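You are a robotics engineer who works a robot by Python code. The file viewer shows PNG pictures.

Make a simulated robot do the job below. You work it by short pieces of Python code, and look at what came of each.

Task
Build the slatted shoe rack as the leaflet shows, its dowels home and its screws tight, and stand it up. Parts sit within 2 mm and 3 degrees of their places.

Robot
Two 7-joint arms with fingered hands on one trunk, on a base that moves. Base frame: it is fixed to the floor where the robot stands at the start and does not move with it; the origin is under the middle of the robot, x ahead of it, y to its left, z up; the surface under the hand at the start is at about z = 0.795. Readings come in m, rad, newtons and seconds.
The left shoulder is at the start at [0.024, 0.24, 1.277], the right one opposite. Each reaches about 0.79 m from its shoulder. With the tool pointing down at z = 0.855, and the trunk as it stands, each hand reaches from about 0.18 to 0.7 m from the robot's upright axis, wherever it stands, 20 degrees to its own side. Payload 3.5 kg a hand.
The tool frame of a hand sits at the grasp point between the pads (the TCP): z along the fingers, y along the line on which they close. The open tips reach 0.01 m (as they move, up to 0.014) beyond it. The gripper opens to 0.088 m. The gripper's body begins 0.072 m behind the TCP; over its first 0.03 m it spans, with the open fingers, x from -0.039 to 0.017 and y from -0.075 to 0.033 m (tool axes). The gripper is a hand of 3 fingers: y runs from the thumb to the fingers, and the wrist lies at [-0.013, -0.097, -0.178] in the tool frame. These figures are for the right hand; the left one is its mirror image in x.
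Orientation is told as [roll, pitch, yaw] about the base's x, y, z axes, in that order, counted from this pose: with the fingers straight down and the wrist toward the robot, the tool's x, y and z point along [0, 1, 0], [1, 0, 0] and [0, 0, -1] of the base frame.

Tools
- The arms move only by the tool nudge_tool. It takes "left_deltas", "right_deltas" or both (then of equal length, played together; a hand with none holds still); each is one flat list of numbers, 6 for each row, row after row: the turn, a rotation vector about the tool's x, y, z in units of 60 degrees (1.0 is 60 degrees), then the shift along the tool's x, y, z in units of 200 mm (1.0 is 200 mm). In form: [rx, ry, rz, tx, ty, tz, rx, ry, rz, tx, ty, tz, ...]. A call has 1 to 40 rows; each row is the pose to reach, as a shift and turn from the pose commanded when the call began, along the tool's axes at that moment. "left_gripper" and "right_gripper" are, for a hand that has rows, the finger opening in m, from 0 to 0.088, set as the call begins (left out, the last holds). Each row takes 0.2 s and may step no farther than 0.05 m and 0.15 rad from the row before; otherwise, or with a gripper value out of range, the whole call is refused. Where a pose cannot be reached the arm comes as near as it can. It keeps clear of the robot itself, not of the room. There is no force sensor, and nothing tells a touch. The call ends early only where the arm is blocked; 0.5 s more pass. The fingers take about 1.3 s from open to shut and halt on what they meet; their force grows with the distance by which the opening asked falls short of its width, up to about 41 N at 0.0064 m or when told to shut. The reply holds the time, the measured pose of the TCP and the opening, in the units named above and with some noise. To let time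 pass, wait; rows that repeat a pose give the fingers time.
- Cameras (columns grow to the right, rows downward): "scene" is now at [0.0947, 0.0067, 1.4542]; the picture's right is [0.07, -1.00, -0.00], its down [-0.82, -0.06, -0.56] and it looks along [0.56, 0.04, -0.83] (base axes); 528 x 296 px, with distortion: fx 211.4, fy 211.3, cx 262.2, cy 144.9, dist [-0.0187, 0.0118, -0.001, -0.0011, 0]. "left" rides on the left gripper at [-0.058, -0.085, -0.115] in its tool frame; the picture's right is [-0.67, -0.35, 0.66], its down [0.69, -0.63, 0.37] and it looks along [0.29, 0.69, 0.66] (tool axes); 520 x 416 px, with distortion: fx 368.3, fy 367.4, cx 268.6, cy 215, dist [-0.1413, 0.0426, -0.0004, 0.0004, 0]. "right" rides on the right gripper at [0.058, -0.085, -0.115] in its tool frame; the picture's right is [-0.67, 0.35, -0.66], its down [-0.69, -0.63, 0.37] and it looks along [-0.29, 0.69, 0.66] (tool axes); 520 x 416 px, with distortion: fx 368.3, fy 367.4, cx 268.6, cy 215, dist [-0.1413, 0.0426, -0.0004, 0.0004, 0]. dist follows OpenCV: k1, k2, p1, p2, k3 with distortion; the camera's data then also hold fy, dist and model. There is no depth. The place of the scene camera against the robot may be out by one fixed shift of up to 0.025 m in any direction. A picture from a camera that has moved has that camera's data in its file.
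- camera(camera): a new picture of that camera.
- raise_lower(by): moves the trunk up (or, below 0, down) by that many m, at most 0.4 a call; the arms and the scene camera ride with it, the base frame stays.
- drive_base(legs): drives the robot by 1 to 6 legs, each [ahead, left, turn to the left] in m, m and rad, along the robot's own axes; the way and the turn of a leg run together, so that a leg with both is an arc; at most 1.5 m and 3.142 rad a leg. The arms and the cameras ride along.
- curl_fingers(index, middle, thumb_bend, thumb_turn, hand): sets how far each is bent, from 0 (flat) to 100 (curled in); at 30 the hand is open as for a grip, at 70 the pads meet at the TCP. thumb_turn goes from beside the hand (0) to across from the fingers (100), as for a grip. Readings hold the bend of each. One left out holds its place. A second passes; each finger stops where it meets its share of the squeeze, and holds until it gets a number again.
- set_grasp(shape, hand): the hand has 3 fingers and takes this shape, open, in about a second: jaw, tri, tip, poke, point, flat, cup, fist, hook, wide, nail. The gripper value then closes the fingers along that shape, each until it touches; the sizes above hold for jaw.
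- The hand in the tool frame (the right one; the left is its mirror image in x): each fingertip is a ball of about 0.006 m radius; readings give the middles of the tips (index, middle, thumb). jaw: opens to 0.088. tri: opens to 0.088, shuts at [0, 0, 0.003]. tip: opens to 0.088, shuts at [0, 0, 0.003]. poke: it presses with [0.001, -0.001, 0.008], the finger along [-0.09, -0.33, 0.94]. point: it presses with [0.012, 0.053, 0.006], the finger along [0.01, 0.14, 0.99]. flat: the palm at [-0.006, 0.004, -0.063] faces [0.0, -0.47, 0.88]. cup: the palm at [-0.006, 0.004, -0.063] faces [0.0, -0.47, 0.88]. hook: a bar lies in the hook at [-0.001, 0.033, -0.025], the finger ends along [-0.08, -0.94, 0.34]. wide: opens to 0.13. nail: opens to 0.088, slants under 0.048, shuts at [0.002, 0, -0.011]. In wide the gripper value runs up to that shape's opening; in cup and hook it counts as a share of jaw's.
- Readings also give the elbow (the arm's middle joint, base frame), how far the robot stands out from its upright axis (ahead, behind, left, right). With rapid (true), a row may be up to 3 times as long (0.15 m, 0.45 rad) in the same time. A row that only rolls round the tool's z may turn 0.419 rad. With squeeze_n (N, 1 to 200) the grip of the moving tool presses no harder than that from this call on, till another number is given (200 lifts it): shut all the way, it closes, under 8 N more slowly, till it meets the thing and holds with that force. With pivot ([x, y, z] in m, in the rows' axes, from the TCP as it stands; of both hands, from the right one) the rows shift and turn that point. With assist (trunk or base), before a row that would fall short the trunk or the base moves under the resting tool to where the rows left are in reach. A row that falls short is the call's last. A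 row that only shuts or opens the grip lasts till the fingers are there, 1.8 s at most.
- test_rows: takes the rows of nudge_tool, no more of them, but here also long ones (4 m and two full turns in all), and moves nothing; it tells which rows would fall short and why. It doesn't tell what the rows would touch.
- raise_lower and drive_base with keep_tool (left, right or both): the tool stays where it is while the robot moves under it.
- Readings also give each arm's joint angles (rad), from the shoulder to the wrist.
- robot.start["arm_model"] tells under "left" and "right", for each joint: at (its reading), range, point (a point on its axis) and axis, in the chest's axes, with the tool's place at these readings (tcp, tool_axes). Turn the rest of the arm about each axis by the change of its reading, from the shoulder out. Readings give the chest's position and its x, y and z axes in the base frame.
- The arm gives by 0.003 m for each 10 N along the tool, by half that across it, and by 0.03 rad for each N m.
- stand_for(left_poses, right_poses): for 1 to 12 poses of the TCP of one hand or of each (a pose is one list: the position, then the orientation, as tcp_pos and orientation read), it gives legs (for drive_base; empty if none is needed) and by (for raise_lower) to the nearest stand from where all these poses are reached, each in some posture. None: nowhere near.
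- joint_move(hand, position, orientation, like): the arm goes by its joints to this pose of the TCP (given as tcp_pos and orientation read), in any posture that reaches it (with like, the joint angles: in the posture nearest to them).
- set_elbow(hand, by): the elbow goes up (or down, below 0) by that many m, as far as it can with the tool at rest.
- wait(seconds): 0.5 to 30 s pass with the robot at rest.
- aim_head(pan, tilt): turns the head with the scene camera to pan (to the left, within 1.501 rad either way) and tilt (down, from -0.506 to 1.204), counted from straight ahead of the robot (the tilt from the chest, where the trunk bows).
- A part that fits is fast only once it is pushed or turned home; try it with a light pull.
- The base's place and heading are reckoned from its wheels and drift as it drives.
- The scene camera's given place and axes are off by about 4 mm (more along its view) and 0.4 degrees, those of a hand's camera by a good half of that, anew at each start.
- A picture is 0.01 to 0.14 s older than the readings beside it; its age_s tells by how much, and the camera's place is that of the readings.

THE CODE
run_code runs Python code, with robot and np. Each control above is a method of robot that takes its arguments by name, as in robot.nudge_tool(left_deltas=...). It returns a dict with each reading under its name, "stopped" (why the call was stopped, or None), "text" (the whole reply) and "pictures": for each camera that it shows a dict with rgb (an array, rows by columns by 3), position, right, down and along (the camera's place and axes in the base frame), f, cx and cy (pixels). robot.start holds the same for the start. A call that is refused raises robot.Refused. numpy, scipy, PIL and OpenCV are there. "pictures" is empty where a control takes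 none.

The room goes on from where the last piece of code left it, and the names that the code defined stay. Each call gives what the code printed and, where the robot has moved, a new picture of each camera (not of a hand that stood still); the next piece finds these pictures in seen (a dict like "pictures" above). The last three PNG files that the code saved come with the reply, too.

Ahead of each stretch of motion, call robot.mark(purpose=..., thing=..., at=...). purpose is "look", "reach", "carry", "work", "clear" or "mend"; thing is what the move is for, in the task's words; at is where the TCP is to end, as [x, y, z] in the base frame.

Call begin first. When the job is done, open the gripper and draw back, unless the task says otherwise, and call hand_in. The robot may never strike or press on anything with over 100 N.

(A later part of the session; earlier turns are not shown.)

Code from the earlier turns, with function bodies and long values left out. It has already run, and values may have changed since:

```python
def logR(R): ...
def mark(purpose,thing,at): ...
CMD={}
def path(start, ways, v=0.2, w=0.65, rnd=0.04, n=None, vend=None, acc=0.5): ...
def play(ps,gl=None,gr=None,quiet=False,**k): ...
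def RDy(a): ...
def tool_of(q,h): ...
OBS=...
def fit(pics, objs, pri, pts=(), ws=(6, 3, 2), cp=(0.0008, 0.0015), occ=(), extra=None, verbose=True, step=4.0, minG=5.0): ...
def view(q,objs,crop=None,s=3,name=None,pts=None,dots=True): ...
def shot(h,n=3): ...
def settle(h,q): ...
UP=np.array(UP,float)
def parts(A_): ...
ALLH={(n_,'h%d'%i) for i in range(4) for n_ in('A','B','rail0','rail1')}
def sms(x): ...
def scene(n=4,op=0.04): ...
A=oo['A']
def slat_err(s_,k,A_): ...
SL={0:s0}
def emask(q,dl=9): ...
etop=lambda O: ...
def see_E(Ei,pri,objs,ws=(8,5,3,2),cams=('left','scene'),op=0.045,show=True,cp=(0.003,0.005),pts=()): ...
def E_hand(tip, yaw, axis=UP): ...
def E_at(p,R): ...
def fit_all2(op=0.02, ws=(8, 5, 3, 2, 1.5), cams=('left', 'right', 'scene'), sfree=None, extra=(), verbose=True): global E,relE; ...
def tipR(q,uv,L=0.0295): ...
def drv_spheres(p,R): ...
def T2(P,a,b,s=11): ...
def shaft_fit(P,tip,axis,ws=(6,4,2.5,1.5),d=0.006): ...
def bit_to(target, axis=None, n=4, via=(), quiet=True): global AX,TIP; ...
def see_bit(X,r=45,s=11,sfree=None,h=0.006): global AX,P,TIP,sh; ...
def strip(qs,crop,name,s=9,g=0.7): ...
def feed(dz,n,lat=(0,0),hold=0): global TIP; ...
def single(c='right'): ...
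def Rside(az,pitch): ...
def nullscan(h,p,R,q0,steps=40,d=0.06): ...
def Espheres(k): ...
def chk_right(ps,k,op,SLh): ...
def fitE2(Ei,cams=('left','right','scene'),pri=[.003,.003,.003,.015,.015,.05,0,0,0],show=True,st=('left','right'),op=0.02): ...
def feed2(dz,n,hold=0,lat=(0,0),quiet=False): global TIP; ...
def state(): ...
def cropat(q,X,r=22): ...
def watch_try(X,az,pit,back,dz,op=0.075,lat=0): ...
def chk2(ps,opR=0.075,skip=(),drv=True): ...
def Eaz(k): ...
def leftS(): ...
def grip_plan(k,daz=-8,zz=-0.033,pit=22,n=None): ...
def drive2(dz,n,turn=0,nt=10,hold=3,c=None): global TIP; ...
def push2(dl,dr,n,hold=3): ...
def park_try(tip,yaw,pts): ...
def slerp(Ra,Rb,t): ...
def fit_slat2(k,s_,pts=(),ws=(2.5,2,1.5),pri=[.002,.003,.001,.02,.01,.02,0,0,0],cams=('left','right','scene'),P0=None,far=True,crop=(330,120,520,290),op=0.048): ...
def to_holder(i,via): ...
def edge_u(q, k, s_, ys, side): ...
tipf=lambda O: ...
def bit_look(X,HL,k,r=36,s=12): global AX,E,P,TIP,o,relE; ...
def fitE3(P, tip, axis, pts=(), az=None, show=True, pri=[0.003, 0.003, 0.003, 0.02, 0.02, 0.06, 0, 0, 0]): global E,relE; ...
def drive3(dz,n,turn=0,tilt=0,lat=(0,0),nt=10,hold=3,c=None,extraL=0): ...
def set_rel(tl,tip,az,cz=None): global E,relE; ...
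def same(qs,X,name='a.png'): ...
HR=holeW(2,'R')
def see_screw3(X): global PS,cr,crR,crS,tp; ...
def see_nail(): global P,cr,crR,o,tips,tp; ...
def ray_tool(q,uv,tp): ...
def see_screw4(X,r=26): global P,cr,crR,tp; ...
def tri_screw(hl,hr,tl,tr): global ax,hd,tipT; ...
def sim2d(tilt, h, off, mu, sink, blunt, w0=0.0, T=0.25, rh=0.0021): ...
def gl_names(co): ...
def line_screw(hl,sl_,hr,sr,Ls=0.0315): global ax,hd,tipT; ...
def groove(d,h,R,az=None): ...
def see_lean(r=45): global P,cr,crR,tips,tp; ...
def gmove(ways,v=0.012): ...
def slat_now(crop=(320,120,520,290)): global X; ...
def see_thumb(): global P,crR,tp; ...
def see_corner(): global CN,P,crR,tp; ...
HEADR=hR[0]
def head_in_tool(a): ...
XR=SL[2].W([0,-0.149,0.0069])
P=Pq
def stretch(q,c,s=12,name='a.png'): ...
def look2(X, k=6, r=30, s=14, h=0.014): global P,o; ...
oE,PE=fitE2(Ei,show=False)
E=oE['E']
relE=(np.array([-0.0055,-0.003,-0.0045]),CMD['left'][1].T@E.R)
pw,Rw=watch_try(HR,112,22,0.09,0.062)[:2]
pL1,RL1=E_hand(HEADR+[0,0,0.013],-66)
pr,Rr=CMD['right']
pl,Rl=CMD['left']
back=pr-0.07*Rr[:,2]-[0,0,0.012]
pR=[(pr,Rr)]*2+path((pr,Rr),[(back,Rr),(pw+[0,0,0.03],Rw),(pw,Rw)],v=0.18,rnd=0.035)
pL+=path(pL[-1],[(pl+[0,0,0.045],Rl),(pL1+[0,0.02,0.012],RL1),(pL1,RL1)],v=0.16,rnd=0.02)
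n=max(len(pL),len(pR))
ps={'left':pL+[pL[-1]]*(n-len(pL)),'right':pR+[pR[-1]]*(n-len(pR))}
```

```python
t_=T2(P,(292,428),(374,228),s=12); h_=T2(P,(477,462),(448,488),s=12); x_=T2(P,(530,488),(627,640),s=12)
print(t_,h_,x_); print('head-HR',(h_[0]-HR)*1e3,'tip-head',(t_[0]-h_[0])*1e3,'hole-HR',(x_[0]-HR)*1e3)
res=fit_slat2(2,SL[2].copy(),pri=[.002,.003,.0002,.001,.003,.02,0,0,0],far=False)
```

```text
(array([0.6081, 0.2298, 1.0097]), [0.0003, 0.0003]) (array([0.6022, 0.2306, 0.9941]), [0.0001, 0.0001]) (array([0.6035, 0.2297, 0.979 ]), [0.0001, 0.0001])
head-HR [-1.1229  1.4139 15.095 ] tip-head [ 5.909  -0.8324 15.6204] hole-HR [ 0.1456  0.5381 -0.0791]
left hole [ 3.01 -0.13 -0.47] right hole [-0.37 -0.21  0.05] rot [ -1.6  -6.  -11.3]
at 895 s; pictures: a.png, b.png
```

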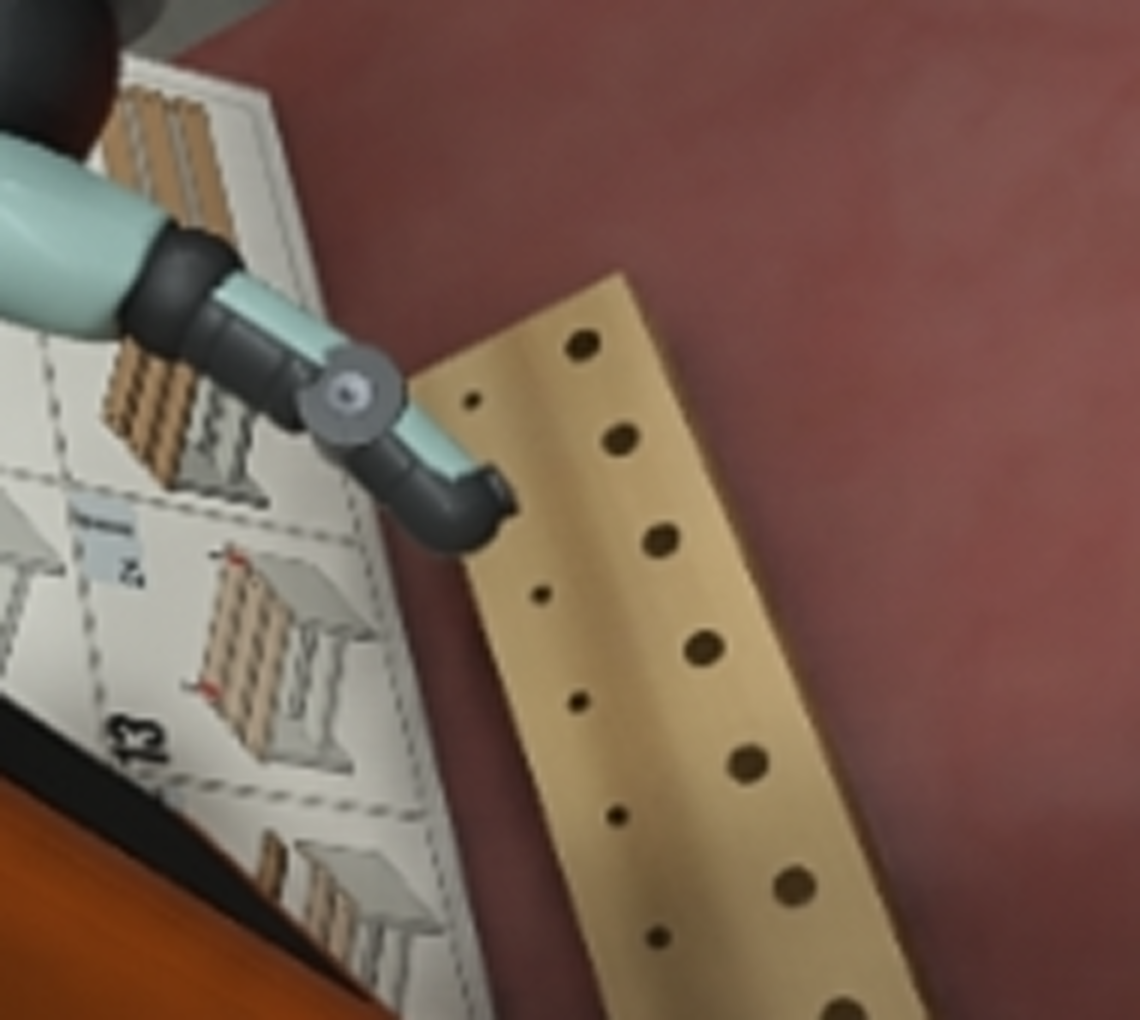

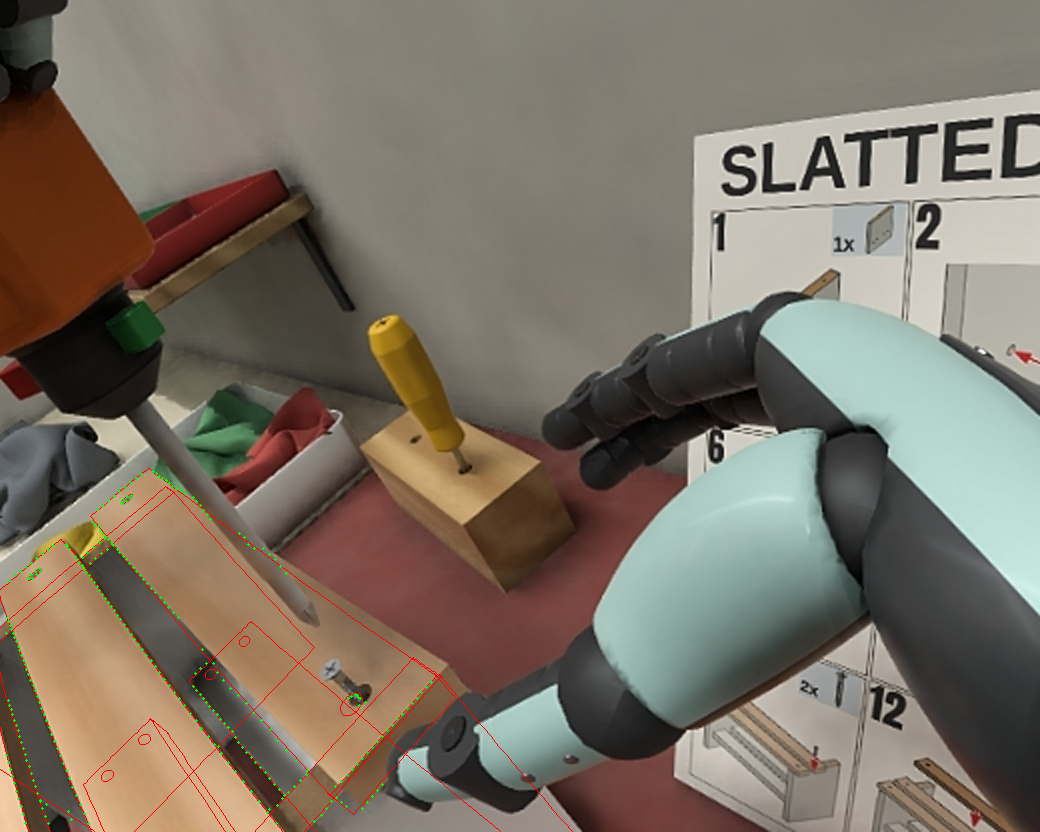

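```python
qs=[]
for c,p_ in zip(('left','right','scene'),P):
    q=scene(4,0.06) if c=='scene' else shot(c,5)
    if c!='scene': q['cp']=(0.003,0.005)
    q['not']=ALLH; q=emask(q)
    for a in('position','right','down','along'): q[a]=p_[a]
    qs.append(q)
s2=SL[2].copy()
o2,P2=fit(qs,[E]+list(parts(A).values())+[SL[0],SL[1],s2],{s2.name:[.002,.003,.0002,.001,.003,.02,0,0,0]},ws=(3,2,1.5),minG=3,step=2,verbose=False)
slat_err(o2[s2.name],2,A)
view(P2[0],o2,crop=(400,280,520,416),s=7,name='a.png'); view(P2[1],o2,crop=(0,220,260,416),s=4,name='b.png')
```

```text
left hole [ 0.78  0.22 -0.2 ] right hole [-0.02  0.2   0.13] rot [-1.  -5.7 -2.7]
at 895 s; pictures: a.png, b.png
```

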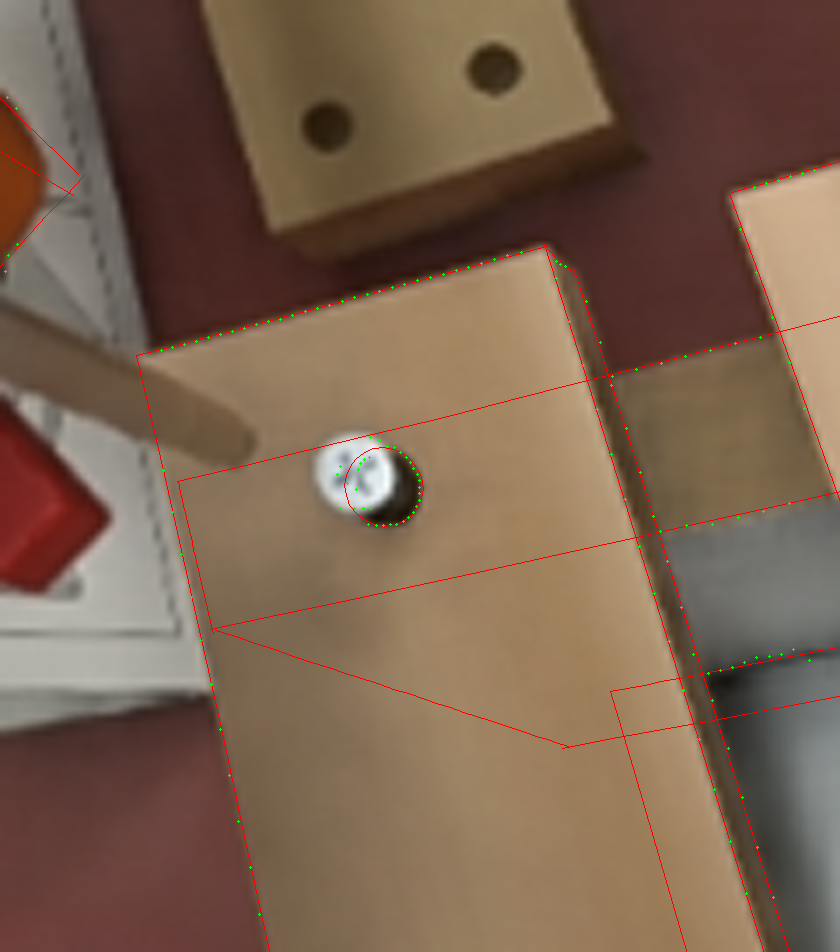

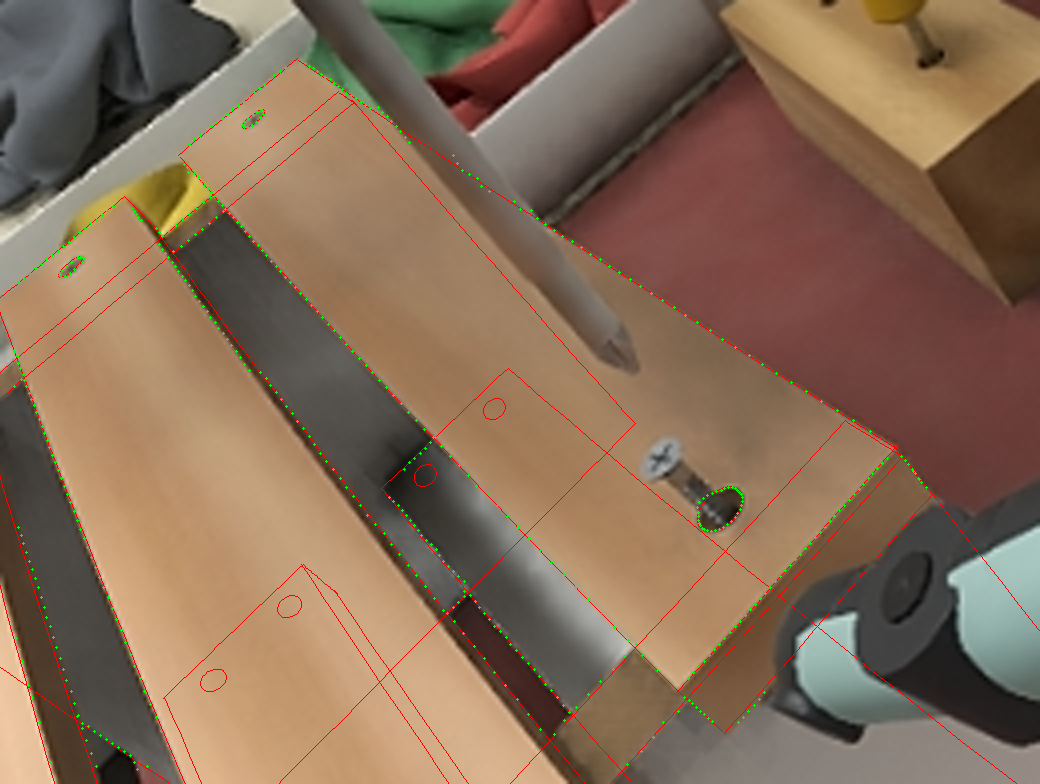

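```python
TIP=t_[0].copy(); HEADR=h_[0].copy()
mark('work','back right screw: seat the bit and start it',CMD['left'][0]+HEADR-TIP)
r=bit_to(HEADR+np.array([0.8,0,2.2])*1e-3,n=5,via=[HEADR+np.array([1.2,0,7])*1e-3])
look2(HR); state()
```

```text
["left joints allow a turn about the tool's z of: [0.873, -1.92]"]
left true-cmd [-0.6  0.  -0.3] [-9.5 -1.3  4.3] true-meas [ 1.7 -1.9 -3.1] [-0.3  0.9  6. ]
right true-cmd [-0.2 -0.2 -0.2] [ 1.2 10.1  3.4] true-meas [ 0.4 -0.8  0.8] [0.7 0.2 2.7]
left [0.6076 0.2335 1.1608] err [-2.3  2.   2.8] rot [-9.3 -2.2 -1.7] [[-4.1, 21.2, 4.4], [10.4, 19.4, 3.0], [-7.0, -28.3, 2.7]] [56.0, 57.0, 55.0, 96.0]
right [0.638  0.1454 1.0412] err [-0.5  0.7 -1. ] rot [0.5 9.9 0.7] [[4.9, 44.3, 3.0], [-10.4, 43.5, 4.1], [0.3, -44.9, 2.4]] [36.0, 36.0, 37.0, 98.0]
t 896.1 None
at 896 s; pictures: scene, left, a.png, b.png
```

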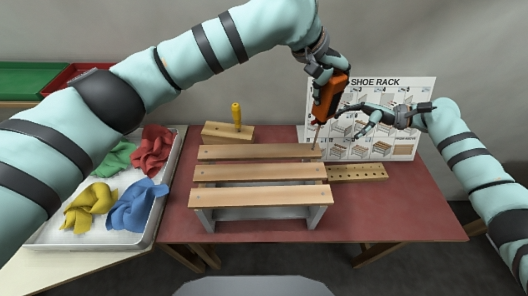

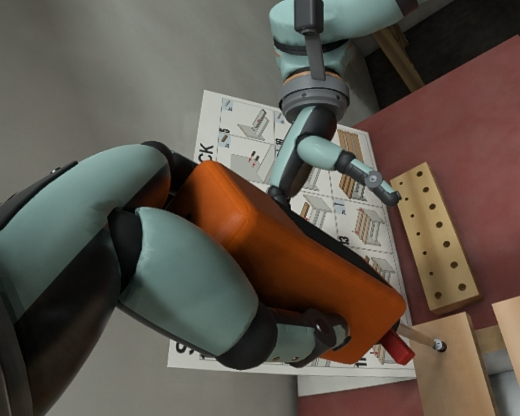

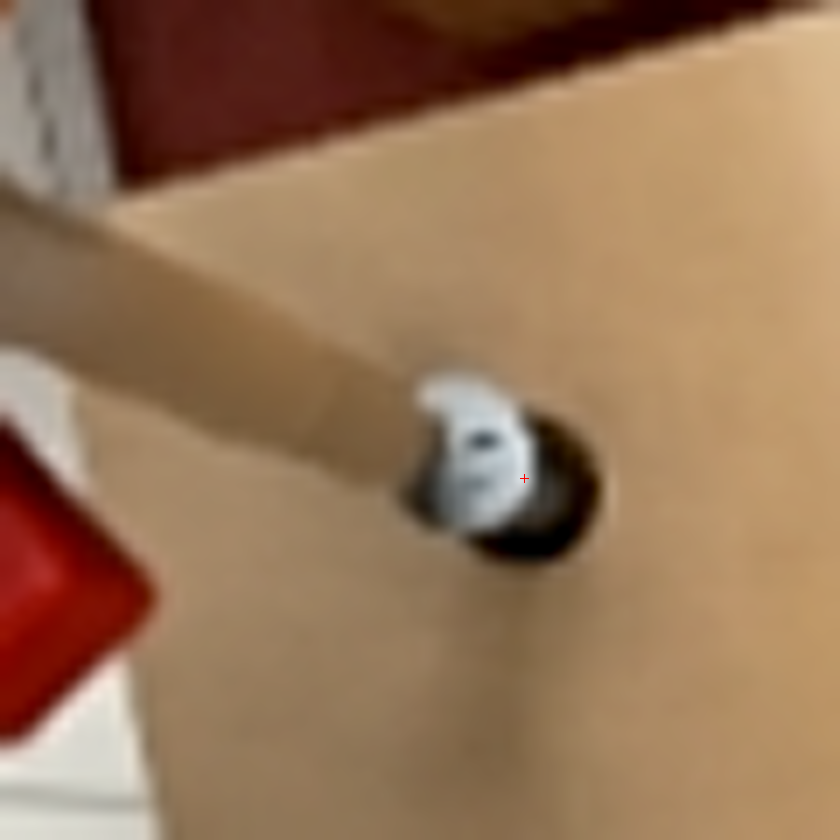

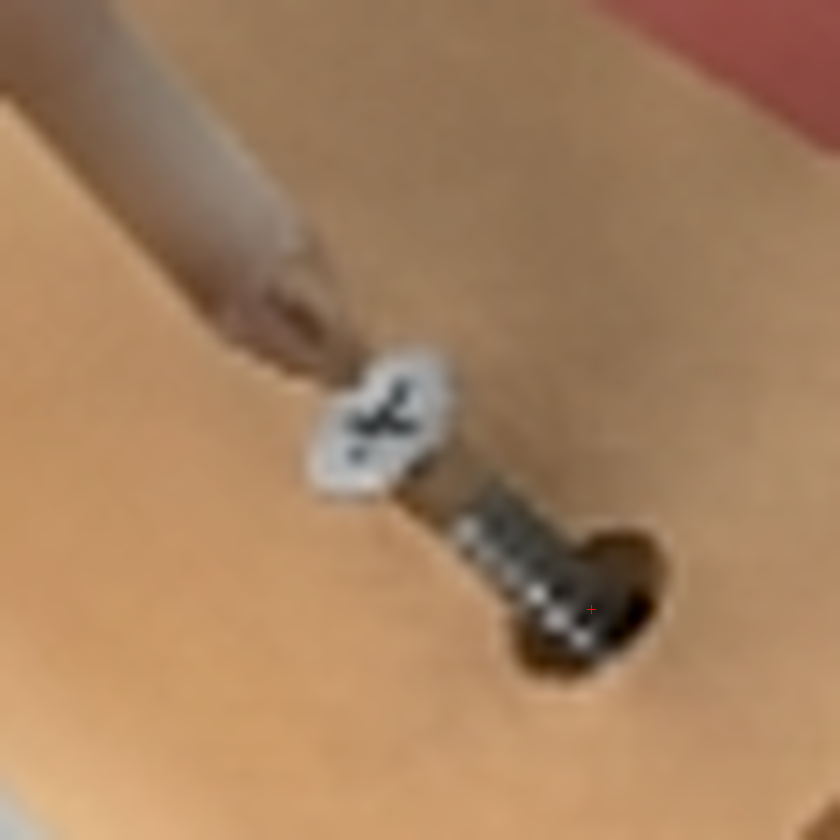

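```python
t_=T2(P,(425,460),(352,378),s=14); h_=T2(P,(462,452),(380,422),s=14)
print(t_,h_); print('head-HR',(h_[0]-HR)*1e3,'tip-head',(t_[0]-h_[0])*1e3)
TIP=t_[0].copy(); HEADR=h_[0].copy()
assert np.linalg.norm((TIP-HEADR)[:2])<0.0016
tl=settle('left',P[0])
r=bit_to(np.r_[HR[:2]+[-0.0003,0.0004],HEADR[2]-0.0025],n=6,via=[np.r_[(HEADR[:2]+TIP[:2])/2,HEADR[2]+0.0005],np.r_[(HEADR[:2]+TIP[:2])/2,HEADR[2]-0.002]])
look2(HR); state()
```

```text
(array([0.6028, 0.2311, 0.9968]), [0.0003, 0.0003]) (array([0.602 , 0.2305, 0.9942]), [0.0001, 0.0001])
head-HR [-1.3509  1.3402 15.1981] tip-head [0.784  0.5486 2.5541]
left true-cmd mm [-0.6  0.  -0.3] mrad [-9.5 -1.3  4.3]
["left joints allow a turn about the tool's z of: [0.873, -1.745]"]
left true-cmd [-0.4  0.   0.8] [-9.4 -2.5  4.5] true-meas [ 0.9 -0.7 -2. ] [2.2 1.8 5.2]
right true-cmd [-0.3 -0.1 -0.3] [ 1.3 10.8  3.1] true-meas [ 0.4 -0.8  0.6] [0.8 0.9 2.4]
left [0.6082 0.2308 1.1555] err [-1.3  0.7  2.9] rot [-11.6  -4.3  -0.7] [[-3.3, 22.1, 3.7], [10.4, 19.4, 3.0], [-7.0, -28.3, 2.7]] [56.0, 58.0, 55.0, 96.0]
right [0.6379 0.1455 1.0413] err [-0.6  0.7 -0.9] rot [0.5 9.9 0.7] [[4.9, 44.3, 3.0], [-10.4, 43.5, 4.1], [0.3, -44.9, 2.4]] [36.0, 36.0, 37.0, 98.0]
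t 897.5 None
at 897 s; pictures: scene, left, a.png, b.png
```

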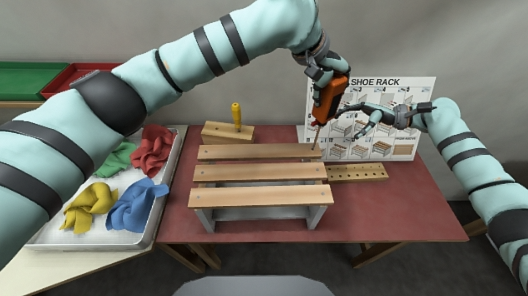

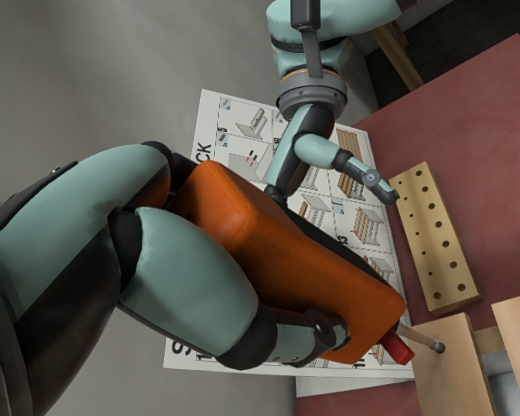

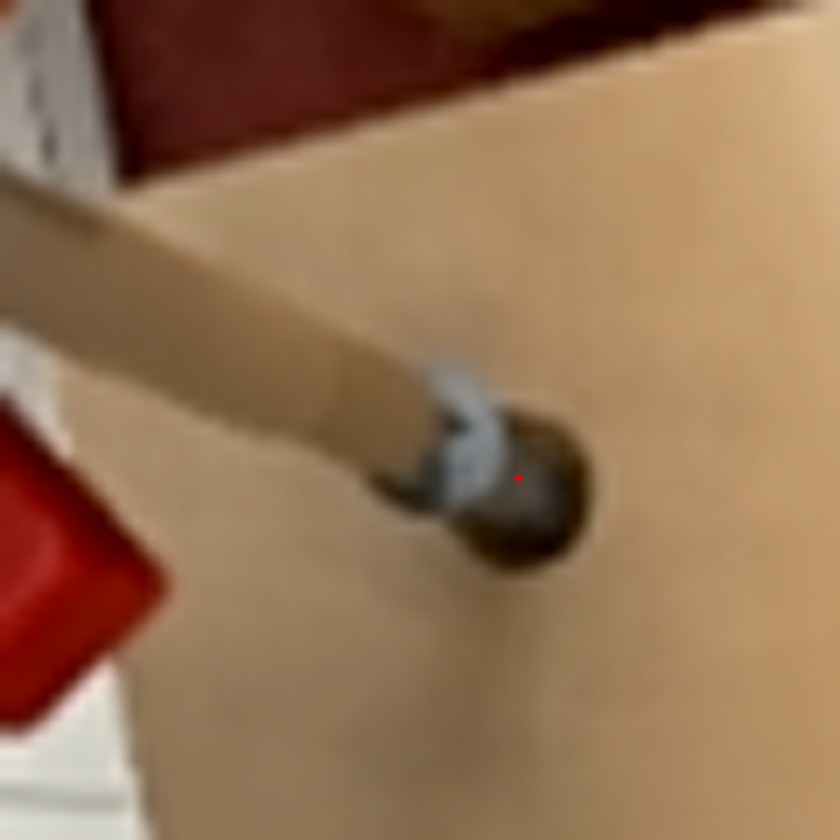

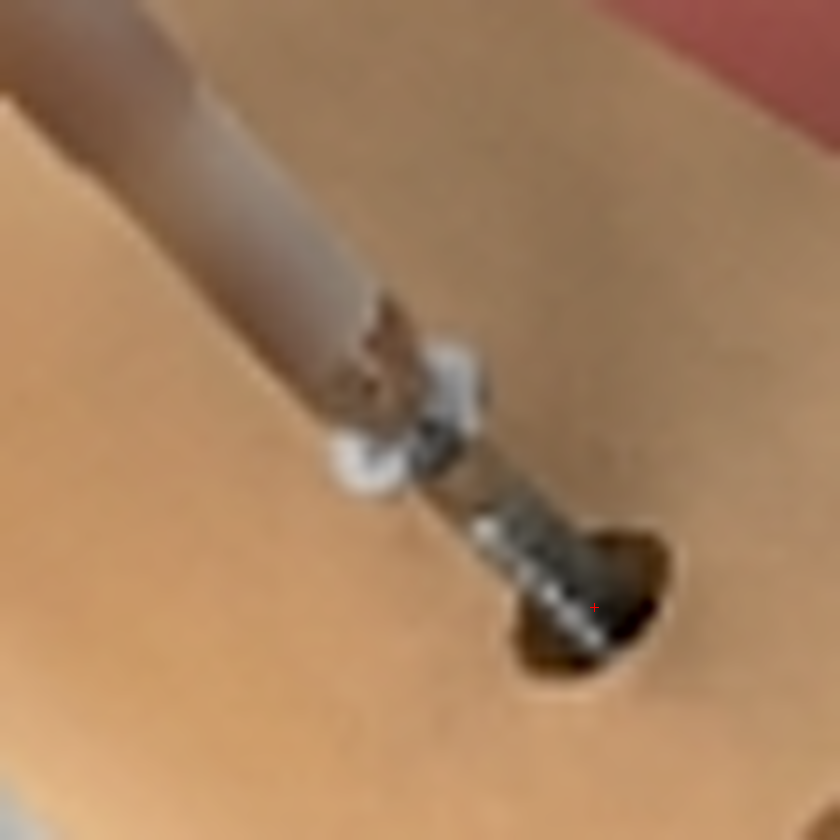

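```python
h_=T2(P,(435,437),(406,418),s=14); print(h_,(h_[0]-HR)*1e3)
tl3=tool_of(P[0],'left'); print('grip centre - HR',(tl3[0]+tl3[1]@[-0.005,-0.0033,0]-HR)*1e3)
assert np.linalg.norm((h_[0]-HR)[:2])<0.001
p0,R0=CMD['left']
r=play({'left':path((p0,R0),[(p0+[0,0,-0.008],R0)],n=6)},quiet=True)
look2(HR,k=3); state()
```

```text
(array([0.6028, 0.2295, 0.9942]), [0.0001, 0.0001]) [-0.559   0.3343 15.1382]
grip centre - HR [ -0.147    1.8604 174.3369]
["left joints allow a turn about the tool's z of: [0.873, -1.92]"]
left true-cmd [-0.2 -0.3  4.6] [-9.1 -5.5  6.9] true-meas [ 1.5 -2.8 -2.9] [1.8 2.9 7.4]
right true-cmd [-1.1  0.2  0.7] [ 0.7 10.   3.2] true-meas [-0.5 -0.7 -0.2] [-0.5  2.   2.5]
left [0.608  0.2325 1.1521] err [-1.6  2.5  7.5] rot [-10.9  -8.4  -0.5] [[-4.2, 20.8, 2.7], [8.9, 19.6, 3.0], [-6.6, -27.3, 3.0]] [56.0, 58.0, 55.0, 96.0]
right [0.638  0.1456 1.043 ] err [-0.6  0.9  0.8] rot [1.2 8.1 0.7] [[4.9, 44.3, 3.0], [-10.4, 43.5, 4.1], [0.3, -44.9, 2.4]] [36.0, 36.0, 37.0, 98.0]
t 899.1 None
at 901 s; pictures: scene, left, a.png, b.png
```

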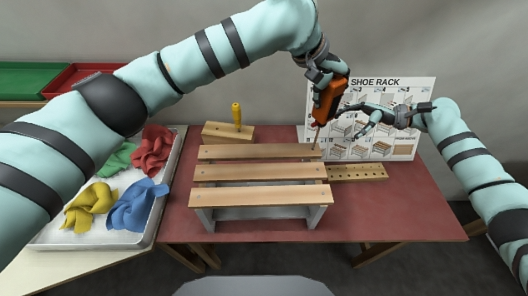

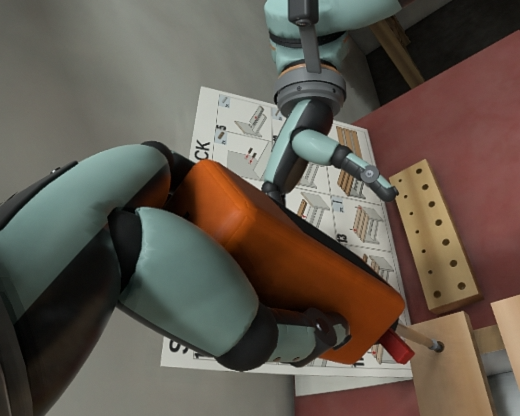

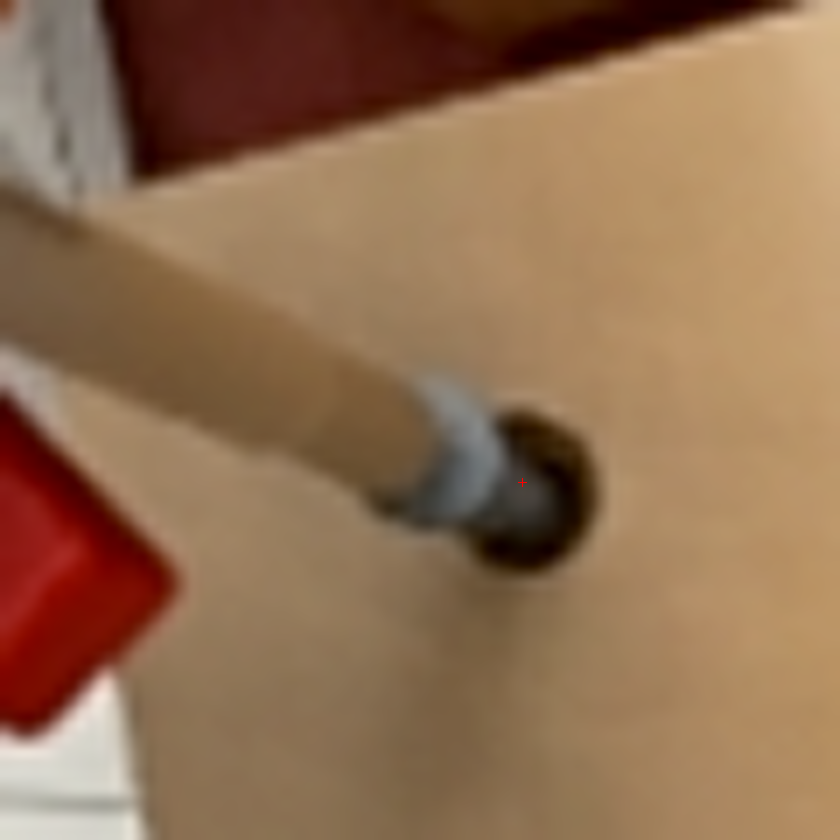

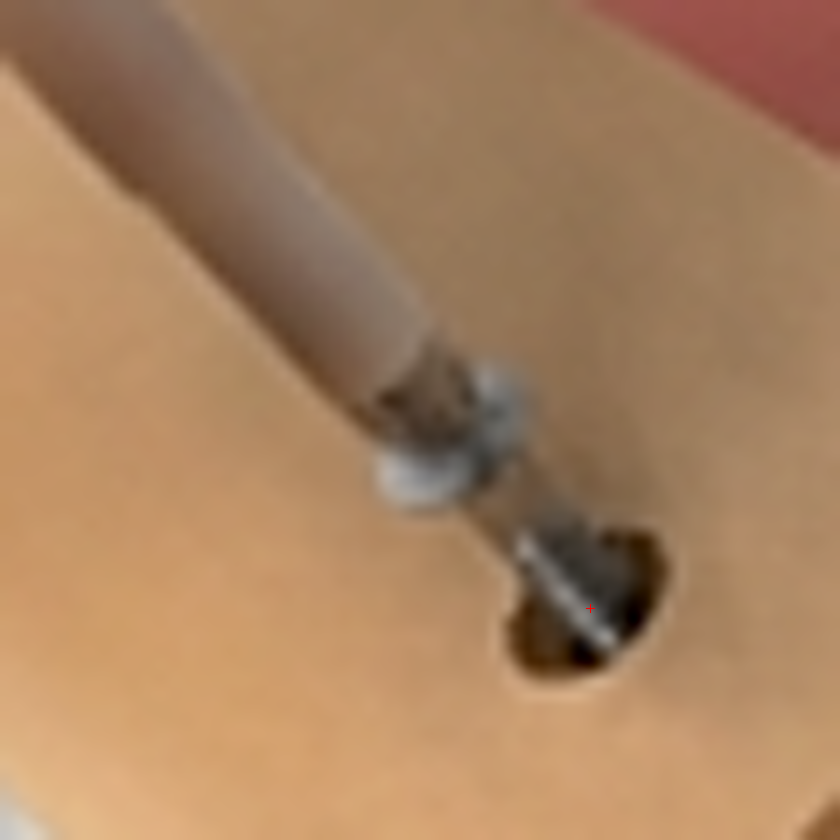

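```python
h_=T2(P,(436,448),(452,438),s=14); print(h_,(h_[0]-HR)*1e3)
look2(HR,k=3)
tl=tool_of(P[0],'left')
set_rel(tl,np.r_[HR[:2],h_[0][2]-0.0055],123.0)
OBS.pop('scR',None)
settle('right',P[1])
oE,PE=fitE2(E,show=False); E_b=oE['E'].copy()
SLh=leftS(); pth,G,Rs=grip_plan(E_b,zz=-0.032,pit=14); print(len(pth),G); chk_right(pth,E_b,0.075,SLh)
```

```text
(array([0.6037, 0.2293, 0.9916]), [0.0002, 0.0002]) [ 0.3754  0.1669 12.5442]
left true-cmd [-0.1 -0.3  3.7] [-9.  -2.2  8.2] true-meas [ 1.5 -2.8 -3.8] [1.8 6.2 8.6]
right true-cmd [-0.9  0.2  0.6] [ 0.8 10.5  3.3] true-meas [-0.4 -0.7 -0.2] [-0.4  2.4  2.6]
E p [0.6036 0.2308 1.1538] z-axis [0.0013 0.0094 1.    ] x-axis [ 0.5446 -0.8386  0.0072] dim [ 41.1  41.1 107.6] 123.00000000000001 [-0.0051 -0.0031 -0.0055] [-0.0082  0.0326 -0.9994]
right true-cmd mm [-0.9  0.2  0.6] mrad [ 0.8 10.5  3.3]
E p [0.6033 0.2311 1.1531] z-axis [-0.0089  0.0111  0.9999] x-axis [ 0.5533 -0.8329  0.0142] dim [ 41.1  41.1 107.6] tip [0.6048 0.2292 0.9854] az 123.6
left true [0.6095 0.23   1.1484] true-meas [ 1.6 -2.6 -3.7] true-cmd [-0.  -0.1  3.7] E in hand [-5.3 -3.4 -4.8]
right true [0.6376 0.1448 1.0429] true-meas [-0.3 -0.8 -0.1] true-cmd [ 0.  -0.1  0.1] E in hand [136.8  -0.3  45.4]
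8 [0.6048 0.2281 1.1218]
left/body/nose/room [(95, 79, 61, 82), (82, 67, 51, 88), (60, 51, 41, 91), (39, 39, 37, 91), (23, 24, 33, 91), (15, 13, 31, 91), (7, 11, 28, 91), (4, 10, 28, 91)]
0.0001 [ 0.54  0.77 -0.27  1.51  2.47 -1.32  0.59] [0.03 0.01 0.01 0.09 0.05 0.07 0.06]
every row is in reach
right fingertips at the last pose, as now bent (base frame): [[0.676, 0.146, 1.126], [0.675, 0.143, 1.111], [0.591, 0.119, 1.122]]
at 907 s; pictures: scene, a.png, b.png
```

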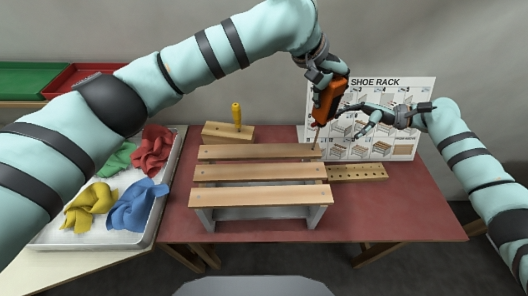

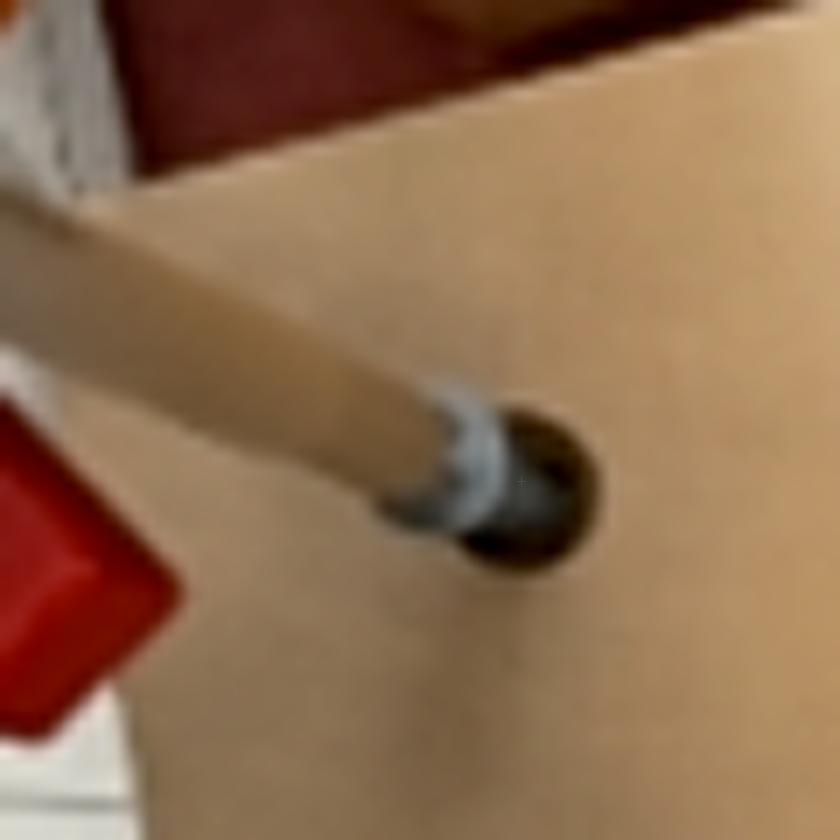

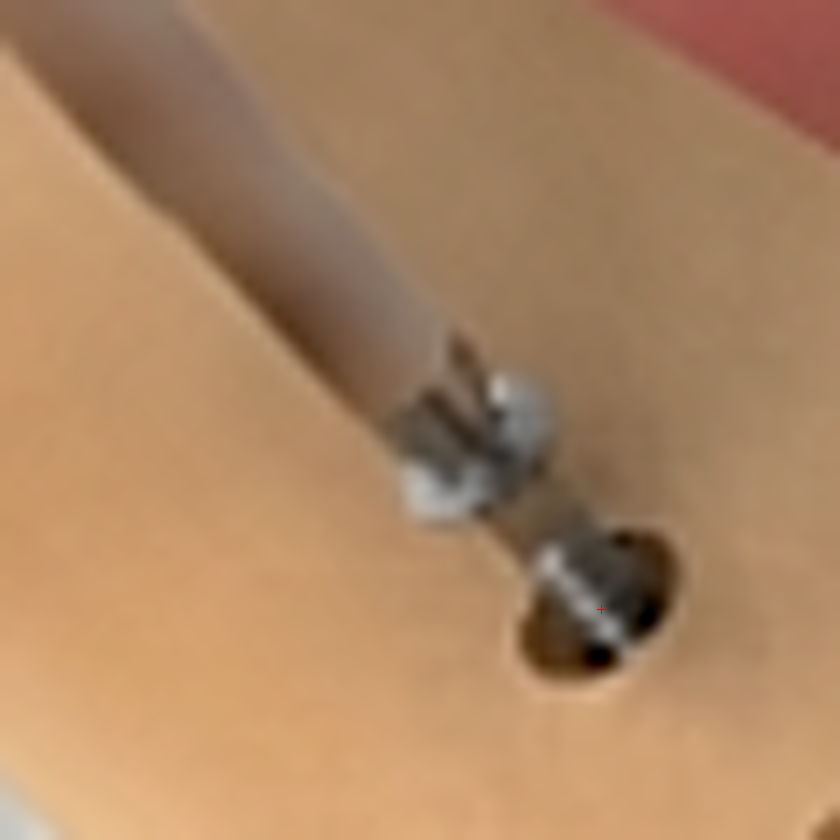

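```python
h_=T2(P,(440,458),(474,448),s=14); print((h_[0]-HR)*1e3)
E=E_b
mark('reach','electric driver (second hand, against the torque)',G)
r=play({'right':pth+[pth[-1]]},gr=0.075)
oE,PE=fitE2(E); state()
```

```text
[ 0.5252  0.5101 11.5365]
right n 9 at [0.6063 0.2299 1.122 ] err mm [1.4 1.8 0.2] rot [ 0.002  0.01  -0.005] grip 0.0741 q [ 0.54  0.78 -0.27  1.52  2.46 -1.31  0.61]
["right joints allow a turn about the tool's z of: [1.745, -1.047]"]
E p [0.6027 0.2311 1.1535] z-axis [-0.0061  0.0051  1.    ] x-axis [ 0.5598 -0.8286  0.0077] dim [ 41.1  41.1 107.6] tip [0.6037 0.2303 0.9858] az 124.0
left true [0.6085 0.2305 1.1492] true-meas [ 1.  -1.1 -0.5] true-cmd [-1.1  0.4  4.5] E in hand [-5.1 -2.8 -4.4]
right true [0.6058 0.2307 1.1223] true-meas [-0.4  0.8  0.3] true-cmd [1.  2.6 0.5] E in hand [30.6 -3.  -5.8]
left [0.6075 0.2316 1.1497] err [-2.1  1.5  5.1] rot [-9.9 -5.7 -0.6] [[-4.3, 21.3, 3.4], [9.8, 19.5, 2.9], [-5.7, -26.1, 3.4]] [56.0, 58.0, 55.0, 96.0]
right [0.6063 0.2299 1.122 ] err [1.4 1.8 0.2] rot [ 1.6  9.6 -5.1] [[4.9, 44.3, 3.0], [-10.4, 43.5, 4.1], [0.3, -44.9, 2.4]] [36.0, 36.0, 37.0, 98.0]
t 909.2 None
at 911 s; pictures: scene, right, a.png, b.png
```

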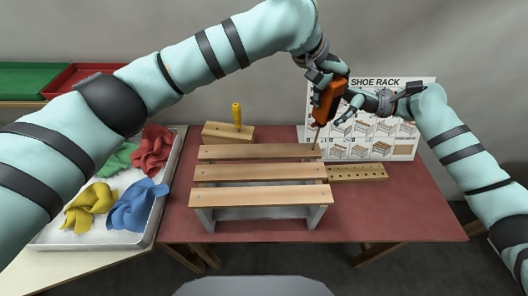

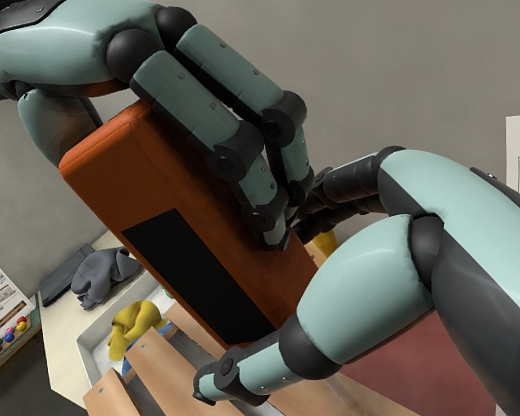

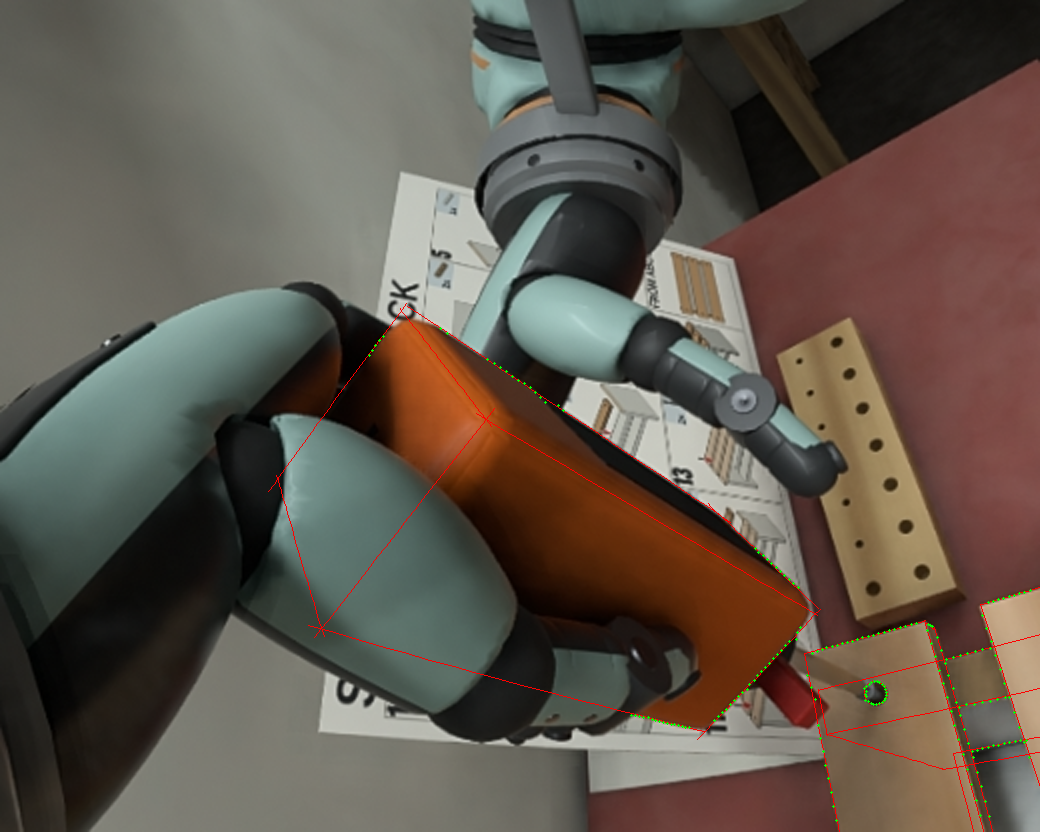

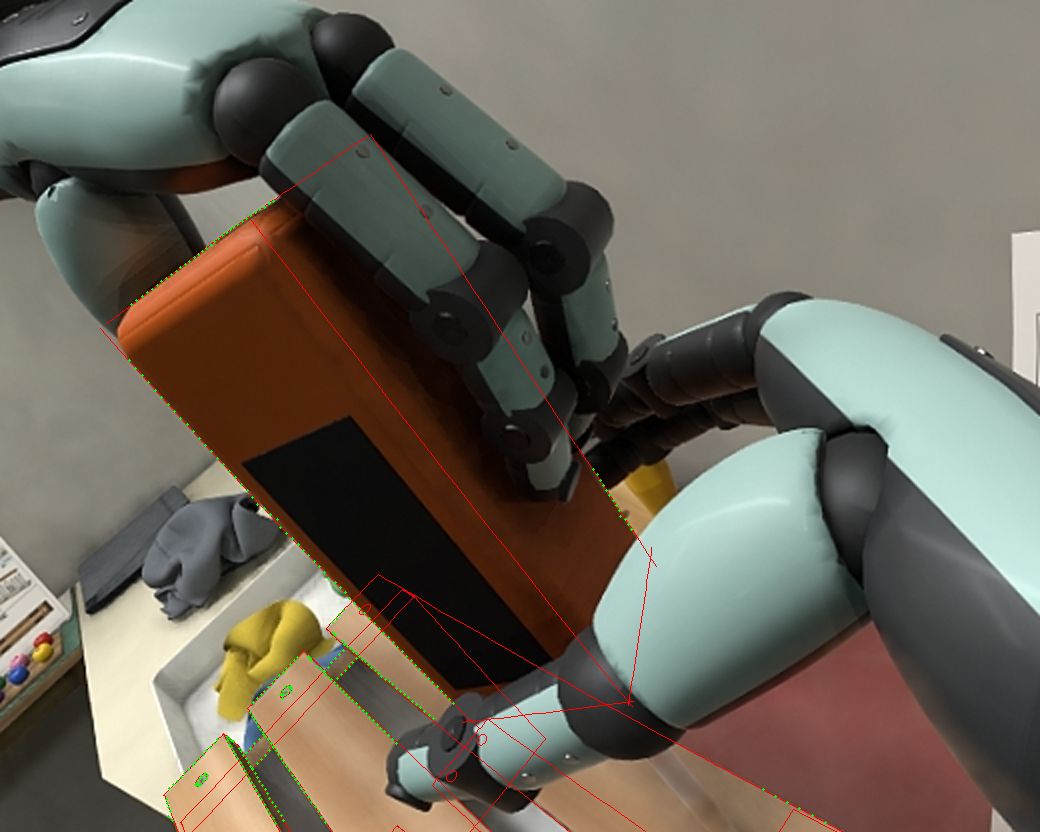

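```python
E=oE['E']
mark('work','back right screw: drive it home with the electric driver',CMD['left'][0]-[0,0,0.02])
r=play({'right':[CMD['right']]},gr=0.028,squeeze_n=41,quiet=True); state()
ux=(UP@CMD['left'][1]); print(ux)
r=drive3(0.020,27,turn=-9,tilt=0.02-ux[0],c=E.W([0,0,-0.031]))
Ei=E.copy(); Ei.p=E.p-[0,0,0.011]
oE,PE=fitE2(Ei,show=False); q0=PE[0]
view(PE[1],oE,s=2,name='b.png'); same([q0],HR)
```

```text
["right joints allow a turn about the tool's z of: [1.745, -1.047]"]
left [0.608  0.2316 1.1496] err [-1.6  1.6  5. ] rot [-9.9 -5.7 -0.6] [[-5.6, 22.6, 4.1], [9.1, 19.7, 3.0], [-5.7, -26.1, 3.4]] [55.0, 57.0, 55.0, 96.0]
right [0.6059 0.2297 1.1217] err [ 1.1  1.6 -0.1] rot [ 0.7  9.2 -1.1] [[5.2, 22.5, 2.9], [-8.9, 23.9, 2.8], [0.1, -25.2, 2.9]] [55.0, 54.0, 55.0, 100.0]
t 912.3 None
[-0.0132  0.0407 -0.9991]
["left joints allow a turn about the tool's z of: [1.047, -1.92]", "right joints allow a turn about the tool's z of: [1.92, -1.222]"]
left [0.6056 0.2311 1.139 ] err [-3.9  1.1 14.3] rot [-12.4  -0.1   9.1] [[-5.2, 22.5, 3.3], [9.1, 19.7, 3.0], [-6.8, -26.9, 1.9]] [55.0, 57.0, 55.0, 96.0]
right [0.6017 0.2292 1.1054] err [-2.6  1.4  3.6] rot [-0.1  2.1 15. ] [[7.3, 22.7, 3.6], [-7.6, 25.6, 3.7], [2.1, -26.5, 2.0]] [54.0, 52.0, 55.0, 99.0]
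t 918.8 None
E p [0.6021 0.2322 1.1412] z-axis [-0.0195 -0.0182  0.9996] x-axis [ 0.5715 -0.8206 -0.0038] dim [ 41.1  41.1 107.6] tip [0.6054 0.2353 0.9736] az 124.9
left true [0.6039 0.2295 1.1344] true-meas [-1.7 -1.7 -4.6] true-cmd [-5.6 -0.6  9.8] E in hand [-0.2 -2.8 -7. ]
right true [0.604  0.2284 1.106 ] true-meas [ 2.3 -0.8  0.6] true-cmd [-0.3  0.6  4.2] E in hand [35.2 -1.  -4.2]
at 919 s; pictures: scene, right, left, b.png, a.png
```

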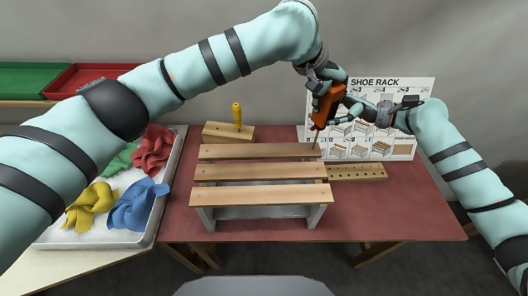

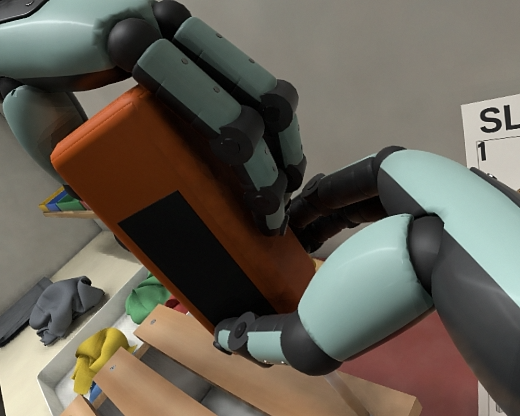

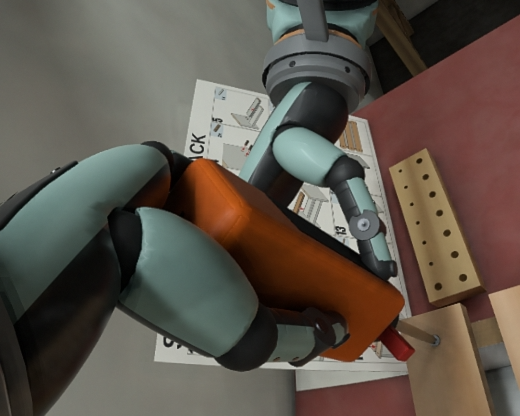

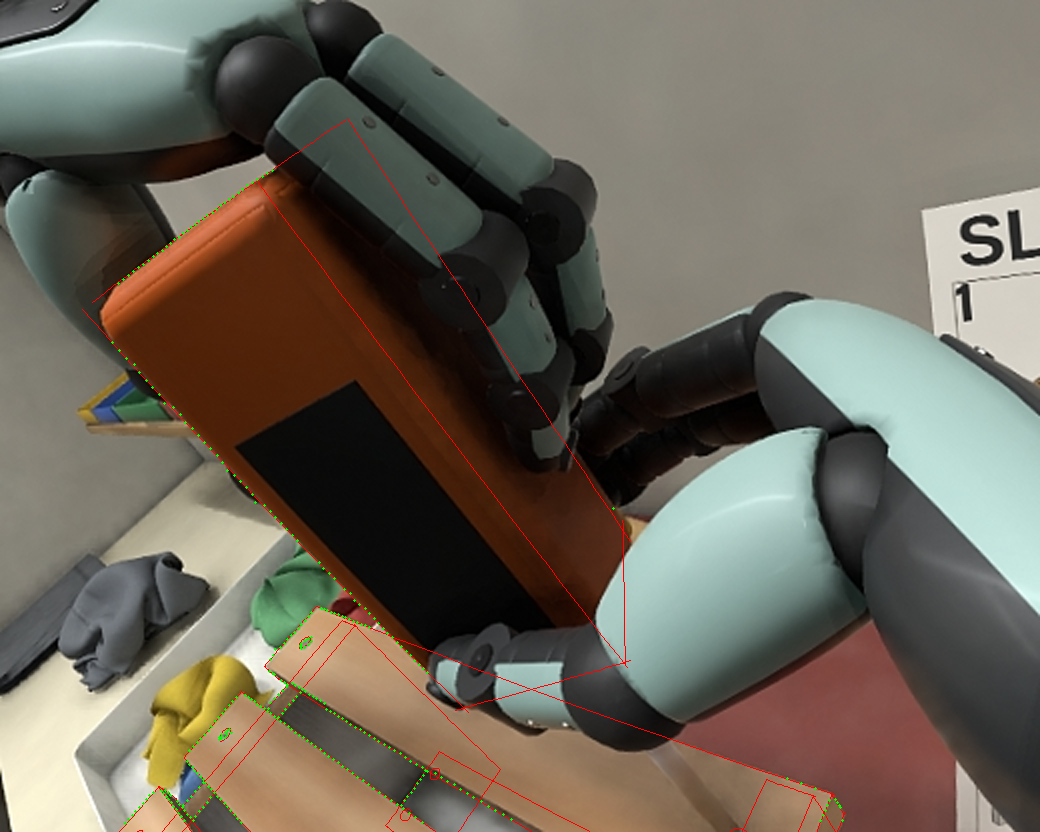

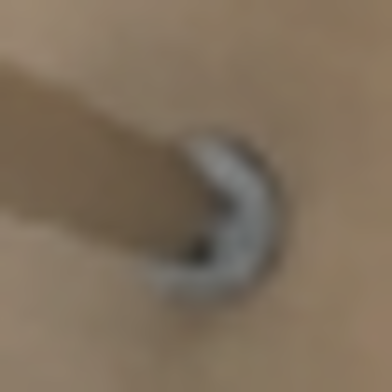

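```python
r=push2(0.003,0.004,4)
oE2,PE2=fitE2(oE['E'],show=False); q1=PE2[0]; same([q0,q1],HR)
```

```text
["left joints allow a turn about the tool's z of: [1.047, -1.92]", "right joints allow a turn about the tool's z of: [1.92, -1.222]"]
left [0.6064 0.2312 1.1377] err [-3.1  1.1 16. ] rot [-14.   -6.3   9.3] [[-5.2, 22.5, 3.3], [9.7, 20.2, 2.5], [-6.8, -26.9, 1.9]] [55.0, 57.0, 55.0, 96.0]
right [0.6025 0.2304 1.1043] err [-1.8  2.6  6.5] rot [ 4.6 -2.8  6. ] [[5.9, 22.7, 3.9], [-9.0, 25.7, 4.5], [2.1, -26.5, 2.0]] [54.0, 52.0, 55.0, 99.0]
t 920.7 None
E p [0.6012 0.2331 1.141 ] z-axis [-0.023  -0.0007  0.9997] x-axis [ 0.5759 -0.8174  0.0127] dim [ 41.1  41.1 107.6] tip [0.6051 0.2332 0.9734] az 125.2
left true [0.603  0.2299 1.1346] true-meas [-3.4 -1.3 -3.1] true-cmd [-6.5 -0.1 12.9] E in hand [-0.  -3.2 -6.7]
right true [0.6035 0.2286 1.104 ] true-meas [ 1.  -1.9 -0.3] true-cmd [-0.8  0.8  6.2] E in hand [37.1 -1.  -3.9]
at 921 s; pictures: scene, right, a.png
```

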